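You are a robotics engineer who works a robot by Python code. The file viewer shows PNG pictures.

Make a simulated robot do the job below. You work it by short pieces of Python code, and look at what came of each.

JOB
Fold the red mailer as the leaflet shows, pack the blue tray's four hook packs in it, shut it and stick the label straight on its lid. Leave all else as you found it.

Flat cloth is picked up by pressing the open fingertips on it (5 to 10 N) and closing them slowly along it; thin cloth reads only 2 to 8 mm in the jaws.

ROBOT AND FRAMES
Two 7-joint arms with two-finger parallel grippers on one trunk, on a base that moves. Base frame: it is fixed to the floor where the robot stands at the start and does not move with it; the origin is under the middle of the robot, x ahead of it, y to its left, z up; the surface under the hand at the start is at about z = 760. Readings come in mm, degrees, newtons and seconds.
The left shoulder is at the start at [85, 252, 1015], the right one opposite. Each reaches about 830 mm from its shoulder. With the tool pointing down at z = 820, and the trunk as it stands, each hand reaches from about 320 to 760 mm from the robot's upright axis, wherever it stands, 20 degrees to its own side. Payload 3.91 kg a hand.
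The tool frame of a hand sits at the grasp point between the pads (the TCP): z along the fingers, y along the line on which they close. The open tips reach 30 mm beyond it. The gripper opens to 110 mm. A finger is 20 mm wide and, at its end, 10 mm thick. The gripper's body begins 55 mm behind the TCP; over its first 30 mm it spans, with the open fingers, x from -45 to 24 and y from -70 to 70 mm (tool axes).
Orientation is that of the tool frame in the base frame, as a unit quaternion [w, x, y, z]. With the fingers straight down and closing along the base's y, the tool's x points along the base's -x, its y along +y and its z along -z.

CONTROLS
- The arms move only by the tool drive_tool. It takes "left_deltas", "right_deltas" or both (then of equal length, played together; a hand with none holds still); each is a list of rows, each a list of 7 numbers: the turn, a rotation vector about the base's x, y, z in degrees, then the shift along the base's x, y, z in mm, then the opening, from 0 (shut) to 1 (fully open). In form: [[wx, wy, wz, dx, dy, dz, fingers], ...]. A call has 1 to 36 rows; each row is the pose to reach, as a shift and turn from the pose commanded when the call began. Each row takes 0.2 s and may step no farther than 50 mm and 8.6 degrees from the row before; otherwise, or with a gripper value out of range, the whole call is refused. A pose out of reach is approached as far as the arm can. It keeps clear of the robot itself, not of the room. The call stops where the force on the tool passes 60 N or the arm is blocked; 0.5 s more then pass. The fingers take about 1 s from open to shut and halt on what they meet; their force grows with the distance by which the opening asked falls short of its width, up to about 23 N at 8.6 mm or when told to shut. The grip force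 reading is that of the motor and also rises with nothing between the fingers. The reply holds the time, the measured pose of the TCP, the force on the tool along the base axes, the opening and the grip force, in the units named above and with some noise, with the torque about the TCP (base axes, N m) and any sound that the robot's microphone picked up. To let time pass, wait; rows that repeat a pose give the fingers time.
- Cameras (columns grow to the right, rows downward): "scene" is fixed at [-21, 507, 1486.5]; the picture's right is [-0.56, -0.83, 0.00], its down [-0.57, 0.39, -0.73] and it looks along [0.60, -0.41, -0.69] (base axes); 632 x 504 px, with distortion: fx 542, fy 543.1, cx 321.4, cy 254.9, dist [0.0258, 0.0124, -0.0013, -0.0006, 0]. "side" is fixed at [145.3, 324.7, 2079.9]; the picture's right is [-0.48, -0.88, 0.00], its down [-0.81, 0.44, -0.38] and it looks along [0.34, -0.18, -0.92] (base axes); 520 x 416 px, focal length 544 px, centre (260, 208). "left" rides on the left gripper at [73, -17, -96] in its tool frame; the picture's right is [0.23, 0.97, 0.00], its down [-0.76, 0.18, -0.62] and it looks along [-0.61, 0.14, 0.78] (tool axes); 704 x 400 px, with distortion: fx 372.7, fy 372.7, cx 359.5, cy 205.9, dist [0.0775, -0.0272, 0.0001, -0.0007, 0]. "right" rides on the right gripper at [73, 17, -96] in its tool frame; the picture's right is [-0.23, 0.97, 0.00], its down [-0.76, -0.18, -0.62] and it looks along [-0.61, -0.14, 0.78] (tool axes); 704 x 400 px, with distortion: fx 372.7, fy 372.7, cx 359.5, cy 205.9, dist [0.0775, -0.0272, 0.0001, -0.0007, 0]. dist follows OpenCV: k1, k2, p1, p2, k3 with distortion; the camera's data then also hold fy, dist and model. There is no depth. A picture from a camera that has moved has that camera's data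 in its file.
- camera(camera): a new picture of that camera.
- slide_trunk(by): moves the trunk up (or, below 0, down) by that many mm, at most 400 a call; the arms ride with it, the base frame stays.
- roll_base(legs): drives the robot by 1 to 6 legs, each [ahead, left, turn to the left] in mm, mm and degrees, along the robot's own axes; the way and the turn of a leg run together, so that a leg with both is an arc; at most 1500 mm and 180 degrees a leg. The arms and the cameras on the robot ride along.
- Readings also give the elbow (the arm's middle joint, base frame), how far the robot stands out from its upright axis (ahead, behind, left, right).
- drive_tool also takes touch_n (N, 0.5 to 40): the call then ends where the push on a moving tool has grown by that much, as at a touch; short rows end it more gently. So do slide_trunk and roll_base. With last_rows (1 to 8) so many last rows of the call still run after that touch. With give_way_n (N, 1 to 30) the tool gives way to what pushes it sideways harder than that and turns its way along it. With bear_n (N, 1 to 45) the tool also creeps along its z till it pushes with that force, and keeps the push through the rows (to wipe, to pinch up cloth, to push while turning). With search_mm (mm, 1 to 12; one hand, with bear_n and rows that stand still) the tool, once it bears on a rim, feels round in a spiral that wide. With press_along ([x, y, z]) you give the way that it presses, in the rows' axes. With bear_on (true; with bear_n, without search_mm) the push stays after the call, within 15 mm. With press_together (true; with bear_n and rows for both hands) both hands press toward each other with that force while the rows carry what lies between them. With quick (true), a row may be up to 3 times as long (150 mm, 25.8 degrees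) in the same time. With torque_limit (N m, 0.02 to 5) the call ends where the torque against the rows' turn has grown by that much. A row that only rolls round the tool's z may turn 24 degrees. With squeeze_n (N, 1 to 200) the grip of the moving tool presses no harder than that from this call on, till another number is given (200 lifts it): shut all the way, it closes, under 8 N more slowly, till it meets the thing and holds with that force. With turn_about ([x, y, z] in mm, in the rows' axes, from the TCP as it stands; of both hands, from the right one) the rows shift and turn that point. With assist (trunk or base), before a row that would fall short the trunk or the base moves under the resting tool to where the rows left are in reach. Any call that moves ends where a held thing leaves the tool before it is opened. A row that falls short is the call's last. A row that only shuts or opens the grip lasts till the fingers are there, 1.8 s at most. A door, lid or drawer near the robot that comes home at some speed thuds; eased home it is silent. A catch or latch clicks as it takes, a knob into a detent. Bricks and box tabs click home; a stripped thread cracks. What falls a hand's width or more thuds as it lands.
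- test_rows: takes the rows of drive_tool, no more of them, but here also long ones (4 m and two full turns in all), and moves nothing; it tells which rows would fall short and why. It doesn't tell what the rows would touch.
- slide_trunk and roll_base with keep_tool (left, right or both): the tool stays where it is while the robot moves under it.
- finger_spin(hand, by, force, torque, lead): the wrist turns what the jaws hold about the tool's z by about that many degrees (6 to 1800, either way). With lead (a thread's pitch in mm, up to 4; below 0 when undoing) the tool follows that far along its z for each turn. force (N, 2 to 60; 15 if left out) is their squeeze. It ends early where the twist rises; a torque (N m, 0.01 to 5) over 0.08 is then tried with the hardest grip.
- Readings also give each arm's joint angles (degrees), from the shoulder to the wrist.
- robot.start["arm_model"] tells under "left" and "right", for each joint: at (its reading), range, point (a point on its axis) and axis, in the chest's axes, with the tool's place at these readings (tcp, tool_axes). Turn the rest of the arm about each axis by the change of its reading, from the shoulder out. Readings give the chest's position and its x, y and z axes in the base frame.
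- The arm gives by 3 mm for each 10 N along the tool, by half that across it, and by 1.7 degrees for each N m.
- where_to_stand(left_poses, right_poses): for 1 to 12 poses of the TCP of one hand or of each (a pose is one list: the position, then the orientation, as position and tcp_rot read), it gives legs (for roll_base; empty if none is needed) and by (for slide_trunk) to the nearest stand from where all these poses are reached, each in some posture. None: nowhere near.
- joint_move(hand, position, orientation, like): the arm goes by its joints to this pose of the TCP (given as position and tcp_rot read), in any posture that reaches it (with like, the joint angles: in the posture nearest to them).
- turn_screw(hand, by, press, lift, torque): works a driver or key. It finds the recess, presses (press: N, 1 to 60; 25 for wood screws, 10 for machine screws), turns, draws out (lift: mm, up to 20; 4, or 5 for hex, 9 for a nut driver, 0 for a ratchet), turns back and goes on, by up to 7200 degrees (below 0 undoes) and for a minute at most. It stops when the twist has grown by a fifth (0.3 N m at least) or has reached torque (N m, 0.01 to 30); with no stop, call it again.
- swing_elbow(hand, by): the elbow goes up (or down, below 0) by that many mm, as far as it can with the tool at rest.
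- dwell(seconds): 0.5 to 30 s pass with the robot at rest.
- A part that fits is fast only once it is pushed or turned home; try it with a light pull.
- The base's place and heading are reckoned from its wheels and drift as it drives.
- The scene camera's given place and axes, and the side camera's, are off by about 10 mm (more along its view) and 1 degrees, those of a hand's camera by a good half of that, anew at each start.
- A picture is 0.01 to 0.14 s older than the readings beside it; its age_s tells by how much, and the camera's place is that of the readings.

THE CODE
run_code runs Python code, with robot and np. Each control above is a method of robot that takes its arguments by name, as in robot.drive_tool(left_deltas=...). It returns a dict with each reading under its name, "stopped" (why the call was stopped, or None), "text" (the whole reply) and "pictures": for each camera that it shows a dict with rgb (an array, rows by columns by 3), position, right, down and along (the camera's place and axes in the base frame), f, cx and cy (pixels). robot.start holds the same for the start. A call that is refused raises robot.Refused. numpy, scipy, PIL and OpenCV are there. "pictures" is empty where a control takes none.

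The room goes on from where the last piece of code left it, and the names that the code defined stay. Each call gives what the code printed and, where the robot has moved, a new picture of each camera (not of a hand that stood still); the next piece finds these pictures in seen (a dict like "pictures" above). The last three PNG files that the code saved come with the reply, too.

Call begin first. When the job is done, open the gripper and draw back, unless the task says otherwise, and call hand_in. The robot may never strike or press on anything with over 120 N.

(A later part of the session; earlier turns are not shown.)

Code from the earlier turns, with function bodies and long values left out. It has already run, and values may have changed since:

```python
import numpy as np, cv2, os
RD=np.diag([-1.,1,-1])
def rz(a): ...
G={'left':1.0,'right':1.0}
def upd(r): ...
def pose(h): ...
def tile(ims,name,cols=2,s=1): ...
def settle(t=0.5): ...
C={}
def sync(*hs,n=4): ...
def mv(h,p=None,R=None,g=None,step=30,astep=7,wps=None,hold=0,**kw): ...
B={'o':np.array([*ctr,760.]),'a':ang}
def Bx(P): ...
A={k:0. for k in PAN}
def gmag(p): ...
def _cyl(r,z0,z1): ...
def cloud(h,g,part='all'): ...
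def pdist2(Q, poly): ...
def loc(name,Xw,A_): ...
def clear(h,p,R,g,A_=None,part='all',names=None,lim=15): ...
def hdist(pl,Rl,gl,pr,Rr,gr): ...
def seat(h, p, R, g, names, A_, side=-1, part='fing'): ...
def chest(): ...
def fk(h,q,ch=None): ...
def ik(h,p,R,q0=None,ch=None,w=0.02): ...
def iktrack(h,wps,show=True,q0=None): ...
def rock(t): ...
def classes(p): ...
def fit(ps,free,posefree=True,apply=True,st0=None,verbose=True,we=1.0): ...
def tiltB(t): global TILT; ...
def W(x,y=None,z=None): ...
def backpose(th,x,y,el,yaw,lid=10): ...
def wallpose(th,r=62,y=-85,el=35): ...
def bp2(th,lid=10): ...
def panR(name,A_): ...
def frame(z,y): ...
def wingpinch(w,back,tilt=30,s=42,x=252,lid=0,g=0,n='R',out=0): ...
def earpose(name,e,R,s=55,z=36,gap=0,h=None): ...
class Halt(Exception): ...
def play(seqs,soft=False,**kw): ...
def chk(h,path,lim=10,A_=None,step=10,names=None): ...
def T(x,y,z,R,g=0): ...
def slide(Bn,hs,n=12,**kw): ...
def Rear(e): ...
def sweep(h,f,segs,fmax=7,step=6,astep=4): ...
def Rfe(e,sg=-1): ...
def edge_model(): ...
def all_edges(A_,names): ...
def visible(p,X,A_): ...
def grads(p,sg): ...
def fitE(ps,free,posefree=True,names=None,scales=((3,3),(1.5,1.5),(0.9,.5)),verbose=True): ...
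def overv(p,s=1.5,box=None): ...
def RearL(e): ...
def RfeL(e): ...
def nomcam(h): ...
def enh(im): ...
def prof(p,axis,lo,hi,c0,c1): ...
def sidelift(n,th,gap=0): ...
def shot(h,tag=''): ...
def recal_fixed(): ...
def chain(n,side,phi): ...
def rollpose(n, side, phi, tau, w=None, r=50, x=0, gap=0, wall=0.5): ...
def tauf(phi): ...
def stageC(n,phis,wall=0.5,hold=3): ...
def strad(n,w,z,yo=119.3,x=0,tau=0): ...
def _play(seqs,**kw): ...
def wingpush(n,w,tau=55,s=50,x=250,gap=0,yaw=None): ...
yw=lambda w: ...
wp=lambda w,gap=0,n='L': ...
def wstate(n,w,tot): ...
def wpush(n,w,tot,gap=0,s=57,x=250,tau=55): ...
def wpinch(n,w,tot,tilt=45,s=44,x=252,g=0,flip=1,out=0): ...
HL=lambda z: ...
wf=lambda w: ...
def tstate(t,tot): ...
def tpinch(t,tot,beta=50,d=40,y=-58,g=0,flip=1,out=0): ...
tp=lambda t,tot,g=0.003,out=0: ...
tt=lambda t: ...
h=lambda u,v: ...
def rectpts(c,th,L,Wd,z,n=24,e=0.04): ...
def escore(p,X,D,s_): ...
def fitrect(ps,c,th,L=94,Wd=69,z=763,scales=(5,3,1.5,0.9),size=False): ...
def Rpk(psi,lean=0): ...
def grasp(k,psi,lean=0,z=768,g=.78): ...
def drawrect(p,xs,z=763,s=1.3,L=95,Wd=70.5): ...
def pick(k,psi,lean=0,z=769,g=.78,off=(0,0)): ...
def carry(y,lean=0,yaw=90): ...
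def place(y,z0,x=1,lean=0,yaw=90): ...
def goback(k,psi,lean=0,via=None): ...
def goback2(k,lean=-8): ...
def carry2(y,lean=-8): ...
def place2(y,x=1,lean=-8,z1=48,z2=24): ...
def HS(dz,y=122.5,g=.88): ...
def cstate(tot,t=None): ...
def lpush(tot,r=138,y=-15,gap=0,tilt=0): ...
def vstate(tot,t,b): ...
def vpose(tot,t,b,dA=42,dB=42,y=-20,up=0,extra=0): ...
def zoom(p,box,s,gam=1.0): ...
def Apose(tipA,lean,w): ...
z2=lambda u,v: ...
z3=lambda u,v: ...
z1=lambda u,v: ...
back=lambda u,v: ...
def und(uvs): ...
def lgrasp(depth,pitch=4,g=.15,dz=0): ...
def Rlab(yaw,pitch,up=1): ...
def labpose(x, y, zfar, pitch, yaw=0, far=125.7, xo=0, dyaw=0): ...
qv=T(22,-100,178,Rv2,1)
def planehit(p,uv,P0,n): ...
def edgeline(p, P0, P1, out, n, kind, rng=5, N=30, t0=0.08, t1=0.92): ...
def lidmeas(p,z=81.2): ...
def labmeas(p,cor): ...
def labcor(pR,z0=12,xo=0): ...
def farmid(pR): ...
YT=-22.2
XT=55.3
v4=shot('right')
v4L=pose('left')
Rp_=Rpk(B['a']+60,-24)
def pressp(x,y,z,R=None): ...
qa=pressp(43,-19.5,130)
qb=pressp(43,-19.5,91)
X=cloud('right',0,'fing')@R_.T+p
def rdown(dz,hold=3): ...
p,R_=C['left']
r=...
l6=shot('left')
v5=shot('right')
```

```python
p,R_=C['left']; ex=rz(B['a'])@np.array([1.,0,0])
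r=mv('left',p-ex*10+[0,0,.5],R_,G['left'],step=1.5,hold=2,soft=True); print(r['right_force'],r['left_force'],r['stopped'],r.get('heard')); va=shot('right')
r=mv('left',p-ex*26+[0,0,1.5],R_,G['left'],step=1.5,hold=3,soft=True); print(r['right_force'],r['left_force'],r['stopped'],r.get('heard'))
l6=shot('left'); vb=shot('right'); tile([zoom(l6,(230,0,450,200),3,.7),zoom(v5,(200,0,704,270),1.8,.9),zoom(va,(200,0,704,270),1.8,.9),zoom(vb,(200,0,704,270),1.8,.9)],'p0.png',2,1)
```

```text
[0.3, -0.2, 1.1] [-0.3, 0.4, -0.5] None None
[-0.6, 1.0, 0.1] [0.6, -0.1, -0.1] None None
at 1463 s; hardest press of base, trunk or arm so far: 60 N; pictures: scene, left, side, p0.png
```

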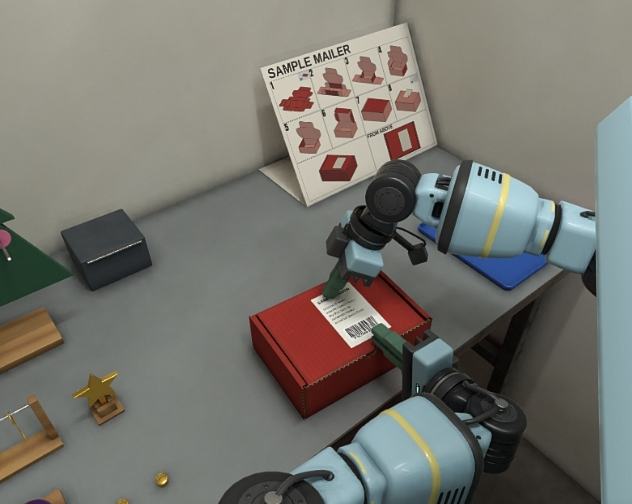

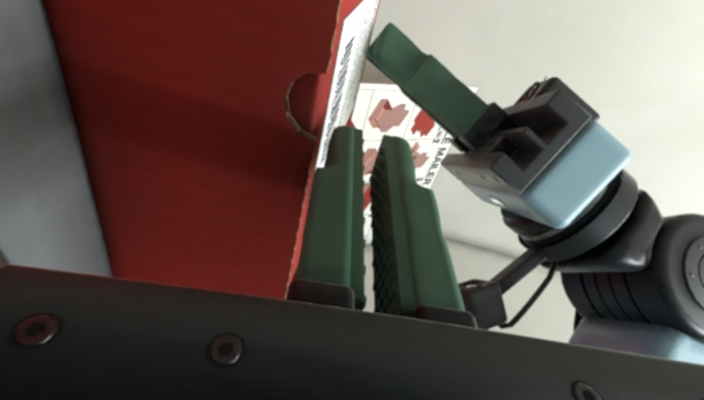

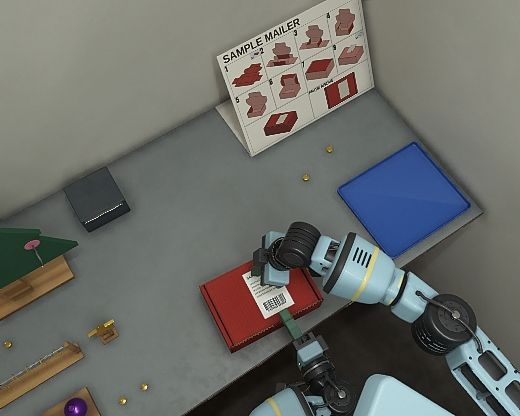

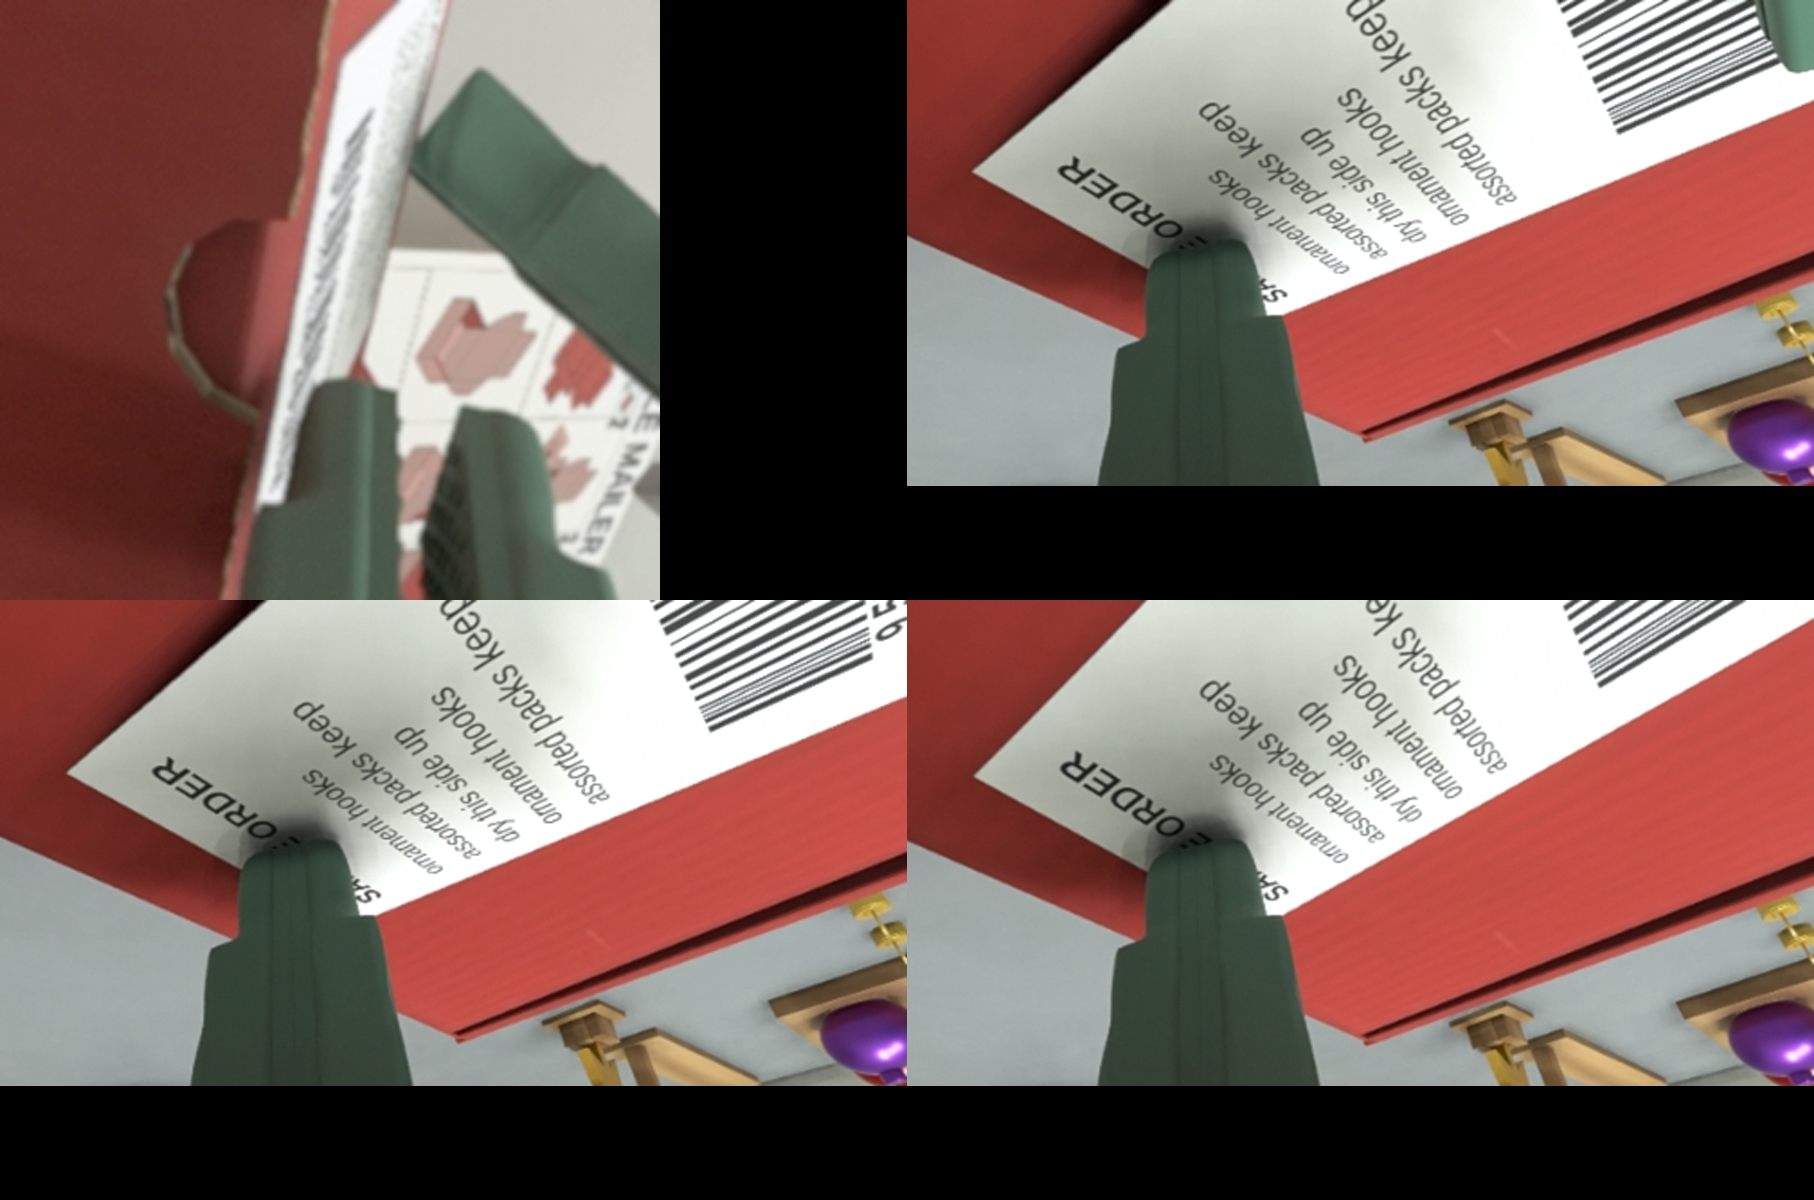

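```python
p,R_=C['left']; mv('left',p-ex*20+[0,0,12],R_,G['left'],step=6,hold=1); sync('left'); p,R_=C['left']
path=[(p+[10,60,70],Rlab(-10,30),.3),T(-40,170,170,Rpk(B['a']-90,-15),1)]; chk('left',path); iktrack('left',path)
mv('left',wps=path,step=25,hold=1,chunk=8); sync('left')
p,R_=C['right']; mv('right',p+[0,0,25],R_,0,step=5,hold=1); sync('right')
mv('right',wps=[(C['right'][0]+[0,-20,50],R_,.5),qv],step=20,hold=3); sync('right'); settle(.5)
def flatcor(c=(0,-19),z=81.0): return [W(c[0]-56.85,c[1]-38,z-.8),W(c[0]-56.85,c[1]+38,z-.8),W(c[0]+56.85,c[1]+38,z+.6),W(c[0]+56.85,c[1]-38,z+.6)]
v6=shot('right'); print(lidmeas(v6,z=80.6)); print(labmeas(v6,flatcor()))
l7=shot('left')
tile([zoom(v6,(200,0,650,330),2,.9),zoom(l7,(100,0,550,330),2,.9)],'p0.png',2,1)
```

```text
clear {}
  q [124.  31. -94. 121.  29. -79.  -3.] err 0.0 elbow [ 123.  546. 1055.] wrist [ 157.  239. 1038.]
  q [126.  31. -77.  67.  99. -95. -53.] err 0.0 elbow [ 122.  546. 1070.] wrist [ 383.  399. 1142.]
{'back': (np.float64(-1.42), np.float64(0.18), 30), 'gapR': (np.float64(2.13), np.float64(0.07), 27), 'gapL': (np.float64(-0.86), np.float64(0.46), 30)}
{'far': (np.float64(-0.98), np.float64(0.28), 30), 'R': (np.float64(0.43), np.float64(0.07), 29), 'L': (np.float64(-0.58), np.float64(0.01), 30), 'near': (np.float64(0.52), np.float64(0.26), 14)}
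at 1480 s; hardest press of base, trunk or arm so far: 60 N; pictures: scene, right, left, side, p0.png
```

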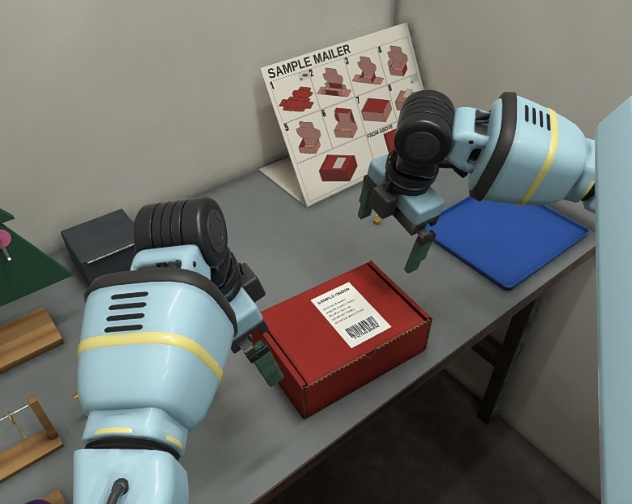

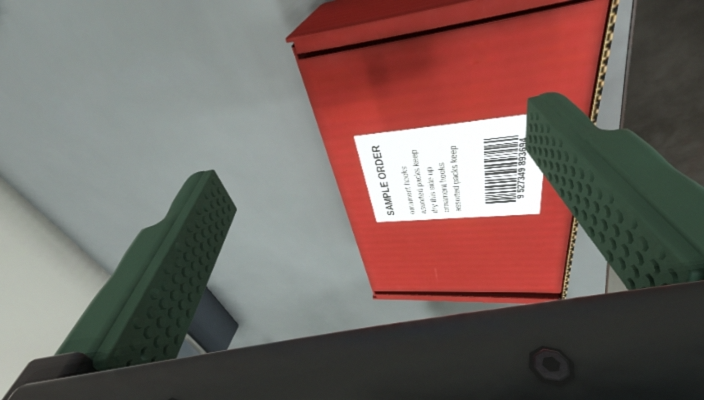

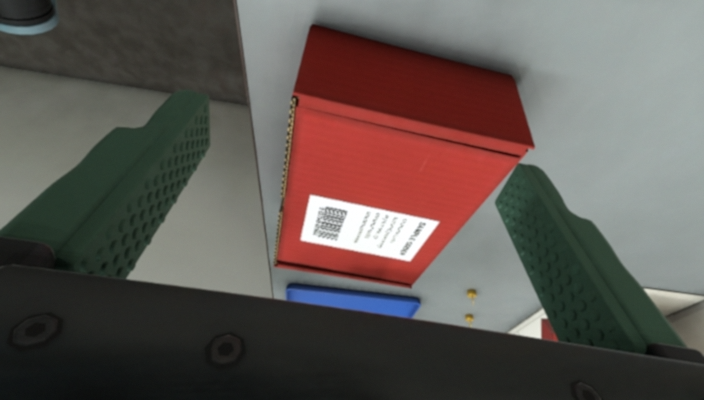

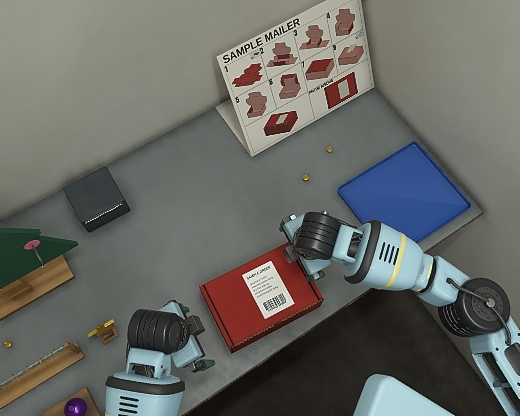

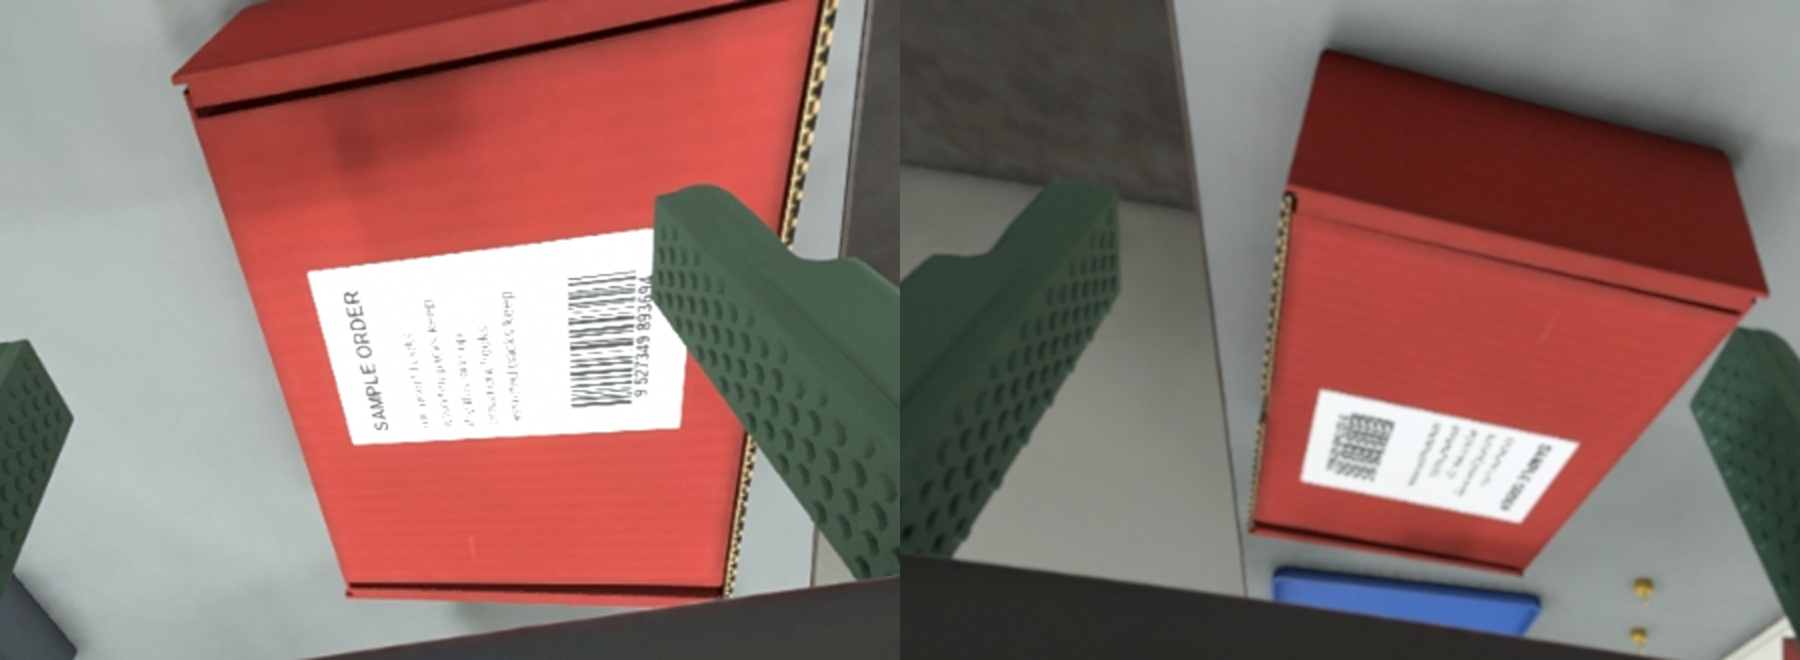

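```python
mv('left',C['left'][0]+[-60,20,10],C['left'][1],1,step=25,hold=1); mv('right',C['right'][0]+[-70,0,0],C['right'][1],1,step=25,hold=1); sync('left'); sync('right')
r=upd(robot.roll_base(legs=[[105,20,0]])); sync('left'); sync('right'); print(r['robot x, y, heading'],r['stopped'])
mv('right',*qv,step=20,hold=3); sync('right'); settle(.5); v7=shot('right'); print(lidmeas(v7,z=80.6)); lb_=labmeas(v7,flatcor()); print(lb_)
cx=(lb_['far'][0]-(lb_['near'][0] if lb_['near'] else -lb_['far'][0]))/2; cy=-19+(lb_['L'][0]-lb_['R'][0])/2; print(cx,cy)
Rn=Rpk(B['a']+90,0)
mv('right',wps=[T(10,-60,150,Rn,0),T(cx,cy,100,Rn,0),T(cx,cy,87,Rn,0)],step=15,hold=4); sync('right')
for z in (83,81,80,79,78,77,76,75,74):
    r=mv('right',*T(cx,cy,z,Rn,0),step=1,hold=3,soft=True); p,R_=pose('right'); print(z,Bx(p+R_[:,2]*30).round(1),r['right_force'],r.get('heard'))
    if r['right_force'][2]>7: break
l7=shot('left'); sc=shot('scene'); tile([zoom(l7,(100,0,550,330),2,.9),zoom(sc,(230,240,450,430),3.5,.8)],'p0.png',2,1)
```

```text
[-152.8, 163.4, 0.9] None
{'back': (np.float64(-1.28), np.float64(0.28), 30), 'gapR': (np.float64(1.31), np.float64(0.1), 25), 'gapL': (np.float64(2.2), np.float64(0.49), 30)}
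{'far': (np.float64(-1.17), np.float64(0.36), 30), 'R': (np.float64(-0.9), np.float64(0.12), 28), 'L': (np.float64(1.23), np.float64(0.07), 30), 'near': (np.float64(1.23), np.float64(0.5), 10)}
-1.2 -17.935
83 [ -0.1 -16.1  82.1] [-0.7, 0.0, -0.1] None
81 [  1.2 -16.9  81.2] [0.1, -0.9, 1.2] None
80 [  1.2 -16.9  80.7] [0.0, -0.4, 1.2] None
79 [  0.7 -17.4  79.9] [0.6, -0.3, 2.0] None
78 [  0.7 -17.4  79.8] [0.8, -0.3, 3.5] None
77 [  0.8 -17.4  79.8] [-0.9, -0.6, 6.9] None
76 [  0.7 -17.4  79.7] [2.4, 0.0, 7.8] None
at 1508 s; hardest press of base, trunk or arm so far: 60 N; pictures: scene, right, left, side, p0.png
```

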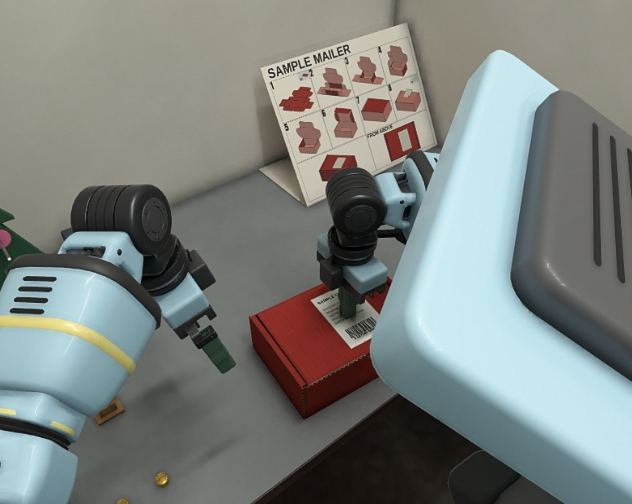

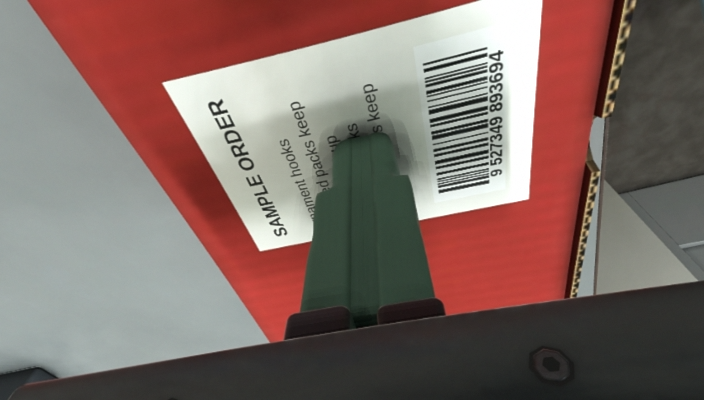

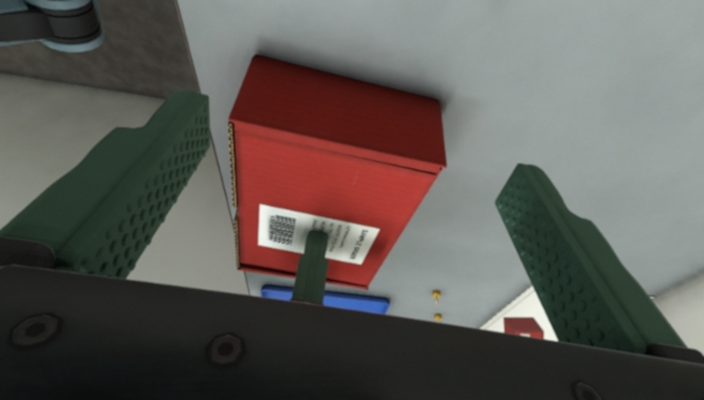

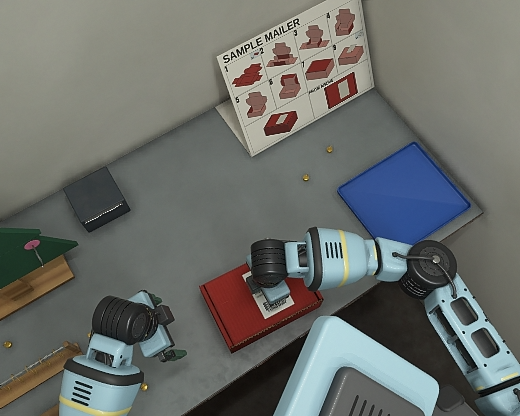

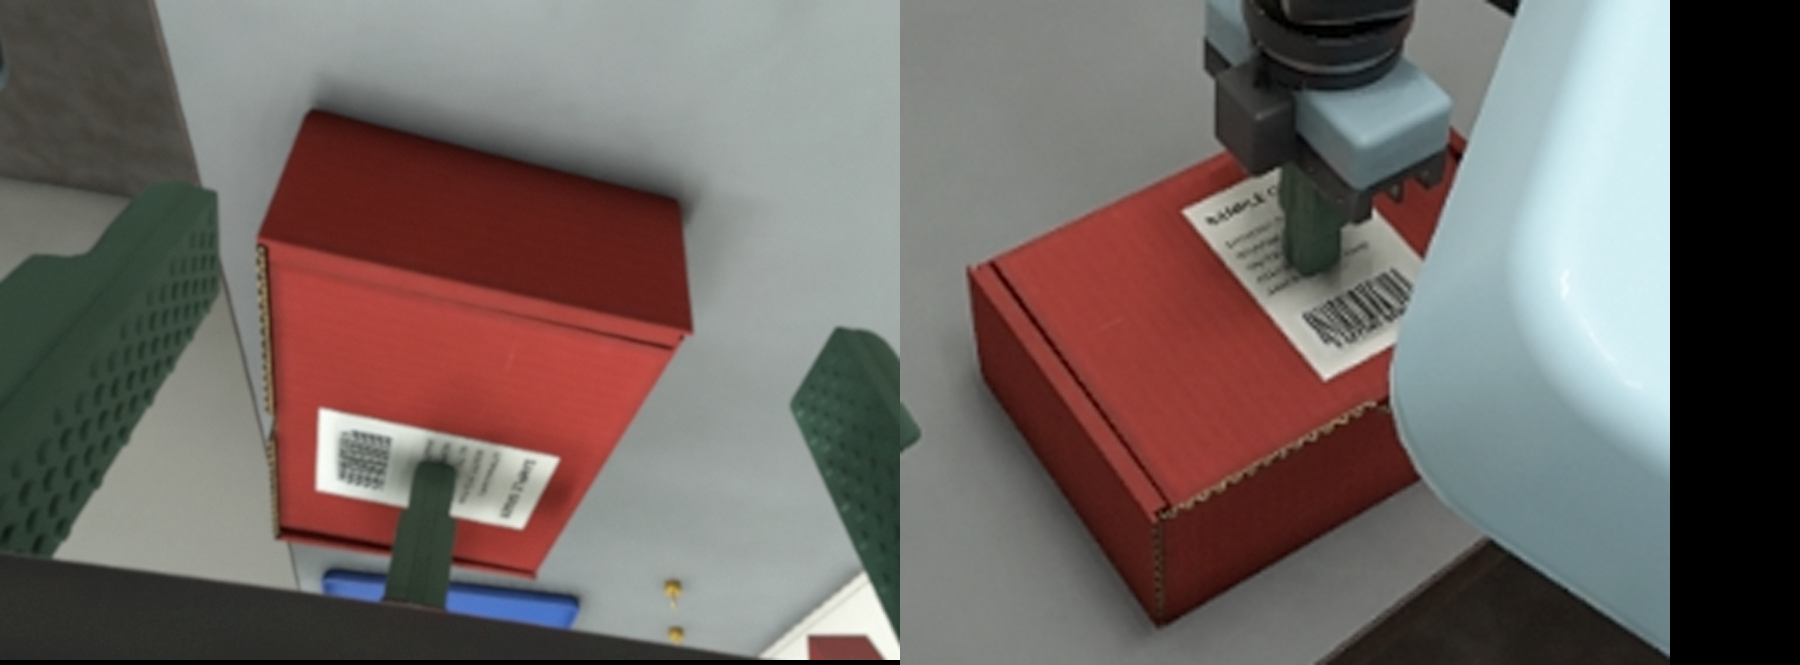

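```python
zs=lambda x:81.7-(78.5-x)*2/78.5
r=mv('right',*T(cx,cy,75,Rn,0),step=1,hold=6,soft=True); print('centre',r['right_force'],r.get('heard'))
mv('right',*T(cx,cy,88,Rn,0),step=4,hold=1); sync('right')
pts=[(23,0),(44,0),(44,25),(22,25),(0,25),(-22,25),(-44,25),(-44,0),(-22,0),(-44,-25),(-22,-25),(0,-25),(22,-25),(44,-25)]
for dx,dy in pts:
    x,y=cx+dx,cy+dy
    mv('right',wps=[T(x,y,88,Rn,0),T(x,y,zs(x)+2,Rn,0)],step=14,hold=2); sync('right')
    r=mv('right',*T(x,y,zs(x)-4,Rn,0),step=2,hold=4,soft=True); p,R_=pose('right'); print((dx,dy),Bx(p+R_[:,2]*30).round(1),r['right_force'],r.get('heard'),r['stopped'])
    mv('right',*T(x,y,88,Rn,0),step=5,hold=0)
    if r['stopped'] or r['right_force'][2]>20: break
mv('right',wps=[T(10,-60,150,Rn,0.3),qv],step=20,hold=3); sync('right'); settle(.5)
v8=shot('right'); print(lidmeas(v8,z=80.2)); print(labmeas(v8,flatcor(z=79.9)))
```

```text
centre [1.0, -0.1, 12.0] None
(23, 0) [ 22.9 -17.1  81.5] [0.1, -1.1, 8.8] None None
(44, 0) [ 43.6 -18.2  81. ] [2.2, 1.9, 6.9] None None
(44, 25) [43.3  5.  80. ] [-0.6, -2.6, 9.2] None None
(22, 25) [19.9  6.8 80.6] [2.0, -0.7, 11.7] None None
(0, 25) [-1.4  5.5 79.8] [1.1, -5.2, 10.2] None None
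(-22, 25) [-22.3   7.3  79. ] [-2.6, 3.6, 9.2] None None
(-44, 25) [-44.6   6.1  78.1] [-0.4, -3.7, 10.7] None None
(-44, 0) [-43.9 -17.7  78.5] [3.0, -0.5, 11.1] None None
(-22, 0) [-22.9 -19.2  79.1] [-3.2, 0.2, 7.6] None None
(-44, -25) [-44.2 -41.8  78.2] [0.8, -1.2, 5.8] None None
(-22, -25) [-24.  -42.3  79.2] [2.1, -1.2, 3.2] None None
(0, -25) [ -1.5 -41.3  79.5] [-1.6, 2.1, 11.7] None None
(22, -25) [ 22.3 -41.8  80.5] [-4.0, -1.2, 9.0] None None
(44, -25) [ 43.7 -43.   81.6] [2.6, 1.7, 7.0] None None
{'back': (np.float64(1.98), np.float64(0.45), 30), 'gapR': (np.float64(4.12), np.float64(0.15), 25), 'gapL': (np.float64(-2.04), np.float64(1.0), 27)}
{'far': (np.float64(2.21), np.float64(0.53), 30), 'R': (np.float64(1.95), np.float64(0.08), 28), 'L': (np.float64(-1.87), np.float64(0.25), 30), 'near': (np.float64(-1.95), np.float64(-0.33), 12)}
at 1598 s; hardest press of base, trunk or arm so far: 60 N; pictures: scene, right, side
```

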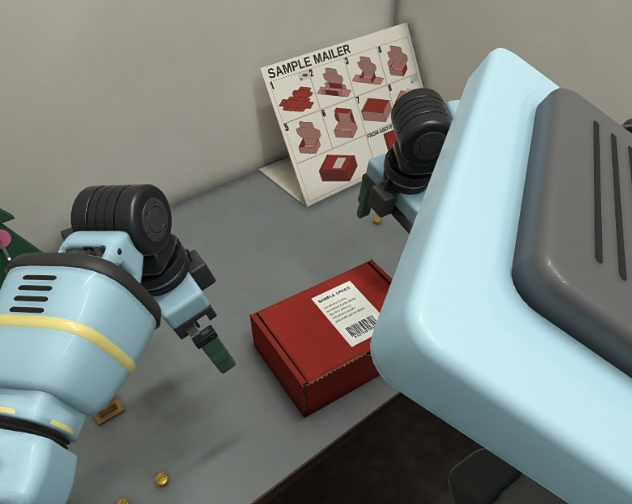

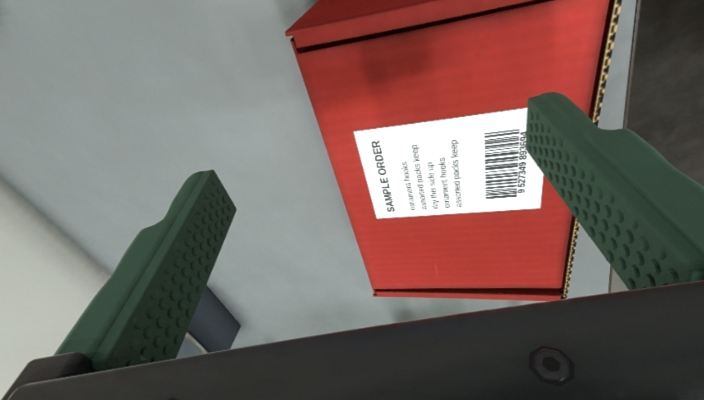

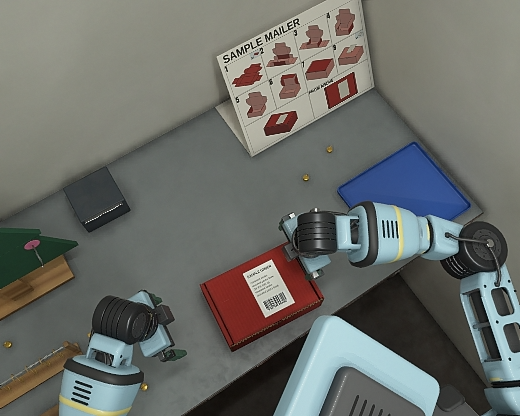

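```python
def relmeas():
    settle(.5); v=shot('right'); a=lidmeas(v,z=80.2); b=labmeas(v,flatcor(z=79.9)); print('far-back',round(b['far'][0]-a['back'][0],2),'R-gapR',round(b['R'][0]-a['gapR'][0],2),'yaw',round(b['far'][1]-a['back'][1],2),'box',a['back'],a['gapR']); return v
relmeas()
x,y=2,-21
mv('right',wps=[T(10,-60,150,Rn,0),T(x,y,100,Rn,0),T(x,y,84,Rn,0)],step=15,hold=3); sync('right')
r=mv('right',*T(x,y,77,Rn,0),step=.7,touch_n=2); sync('right'); p,R_=C['right']; r=mv('right',p-[0,0,.7],R_,0,step=1,hold=3); r=settle(.6); print(r['right_force']); w0=shot('right')
p,R_=C['right']
for k in (2,4,6):
    r=mv('right',p-ex*k,R_,0,step=1,hold=3); r=settle(.5); print(k,r['right_force'],np.round(pose('right')[0]-p,1))
w1=shot('right')
mv('right',C['right'][0]+[0,0,12],R_,0,step=3,hold=1); sync('right')
mv('right',wps=[T(10,-60,150,Rn,0.3),qv],step=20,hold=3); sync('right'); v9=relmeas()
tile([zoom(w0,(140,0,660,300),1.8),zoom(w1,(140,0,660,300),1.8)],'p0.png',2,1)
```

```text
far-back 0.26 R-gapR -2.15 yaw 0.08 box (np.float64(1.98), np.float64(0.45), 30) (np.float64(4.11), np.float64(0.15), 25)
[0.5, 0.0, 2.4]
2 [2.5, -0.1, 3.5] [-0.3 -1.1  0.8]
4 [1.4, 2.6, 3.7] [-1.6 -0.4 -0.5]
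6 [1.7, 1.2, 4.5] [-4.  -0.1 -0.2]
far-back 0.21 R-gapR -2.11 yaw 0.08 box (np.float64(-1.76), np.float64(0.81), 30) (np.float64(4.36), np.float64(0.29), 25)
at 1622 s; hardest press of base, trunk or arm so far: 60 N; pictures: scene, right, side, p0.png
```

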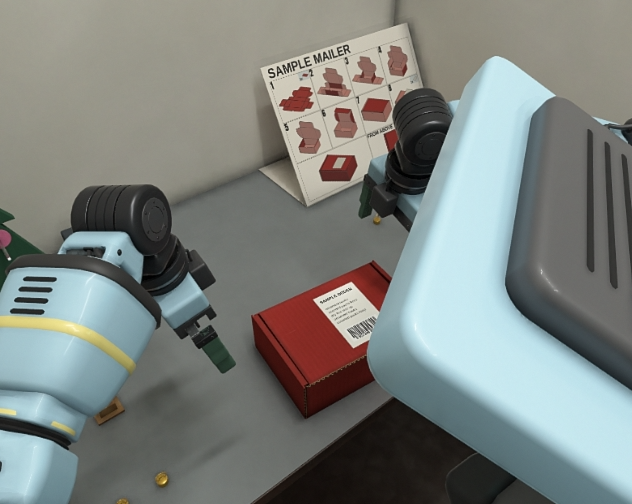

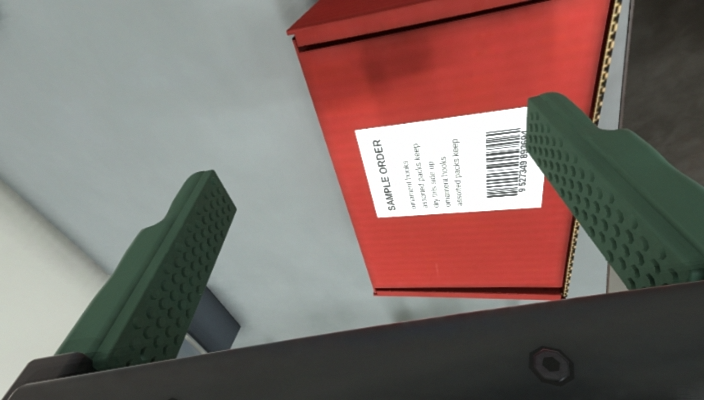

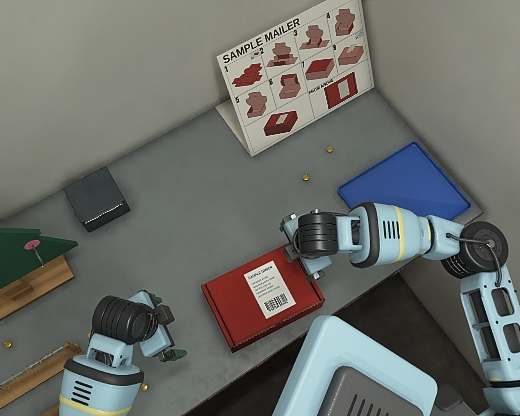

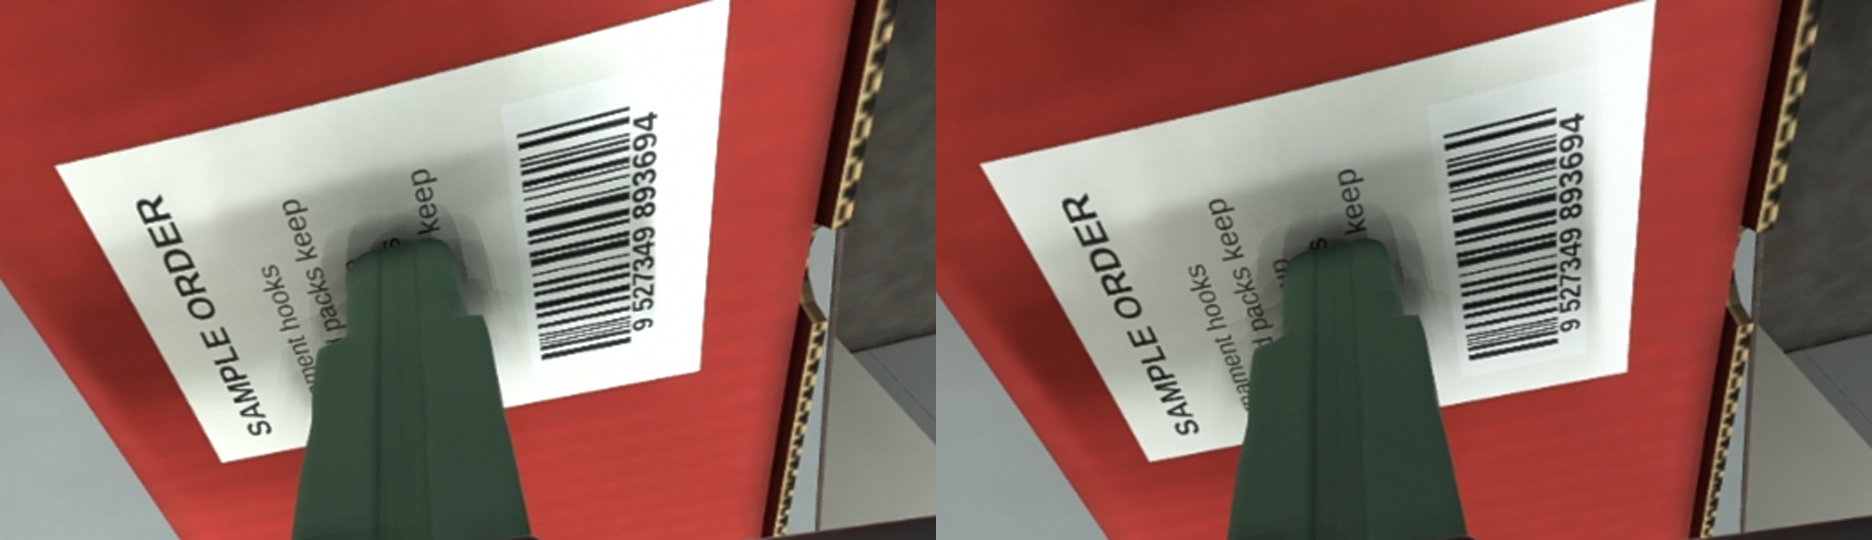

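```python
mv('right',*T(-10,-200,165,Rpk(B['a']+90,-15),1),step=25,hold=2,chunk=6); mv('left',*T(-10,200,165,Rpk(B['a']-90,-15),1),step=25,hold=3); sync('left'); sync('right')
ps=[shot('left'),shot('right')]; A.update(back=90.5,lid=91,front=89); fitE(ps[1:],['back','lid','front'])
tile([zoom(ps[0],(180,30,560,350),2.3,.75),zoom(ps[1],(190,30,570,350),2.3,.75)],'p0.png',2,1)
mv('right',wps=[(np.array([420,-60,1010.]),rz(20)@RD,1)],step=25,hold=1,chunk=6); mv('left',wps=[(np.array([420,400,1010.]),rz(-20)@RD,1)],step=25,hold=1); sync('left'); sync('right')
r=upd(robot.roll_base(legs=[[-230,0,0]])); sync('left'); sync('right'); print(r['robot x, y, heading'],r['stopped'],r['stands out'])
r=settle(5); print(r.get('heard'))
s0=robot.start['pictures']; sc=shot('scene'); sd=shot('side')
tile([zoom(s0['scene'],(0,0,632,504),1.45),zoom(sc,(0,0,632,504),1.45)],'p1.png',2,1)
tile([zoom(s0['side'],(0,0,520,416),1.8),zoom(sd,(0,0,520,416),1.8)],'p2.png',2,1)
```

```text
fitE 363 o [419.8 167.2 760. ] a -0.7 {'back': 92.0, 'lid': 89.4, 'front': 91.2}
[-374.2, 157.8, 0.6] None [627.0, 314.0, 499.0, 507.0]
None
at 1650 s; hardest press of base, trunk or arm so far: 60 N; pictures: scene, right, left, side, p0.png, p1.png, p2.png
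```

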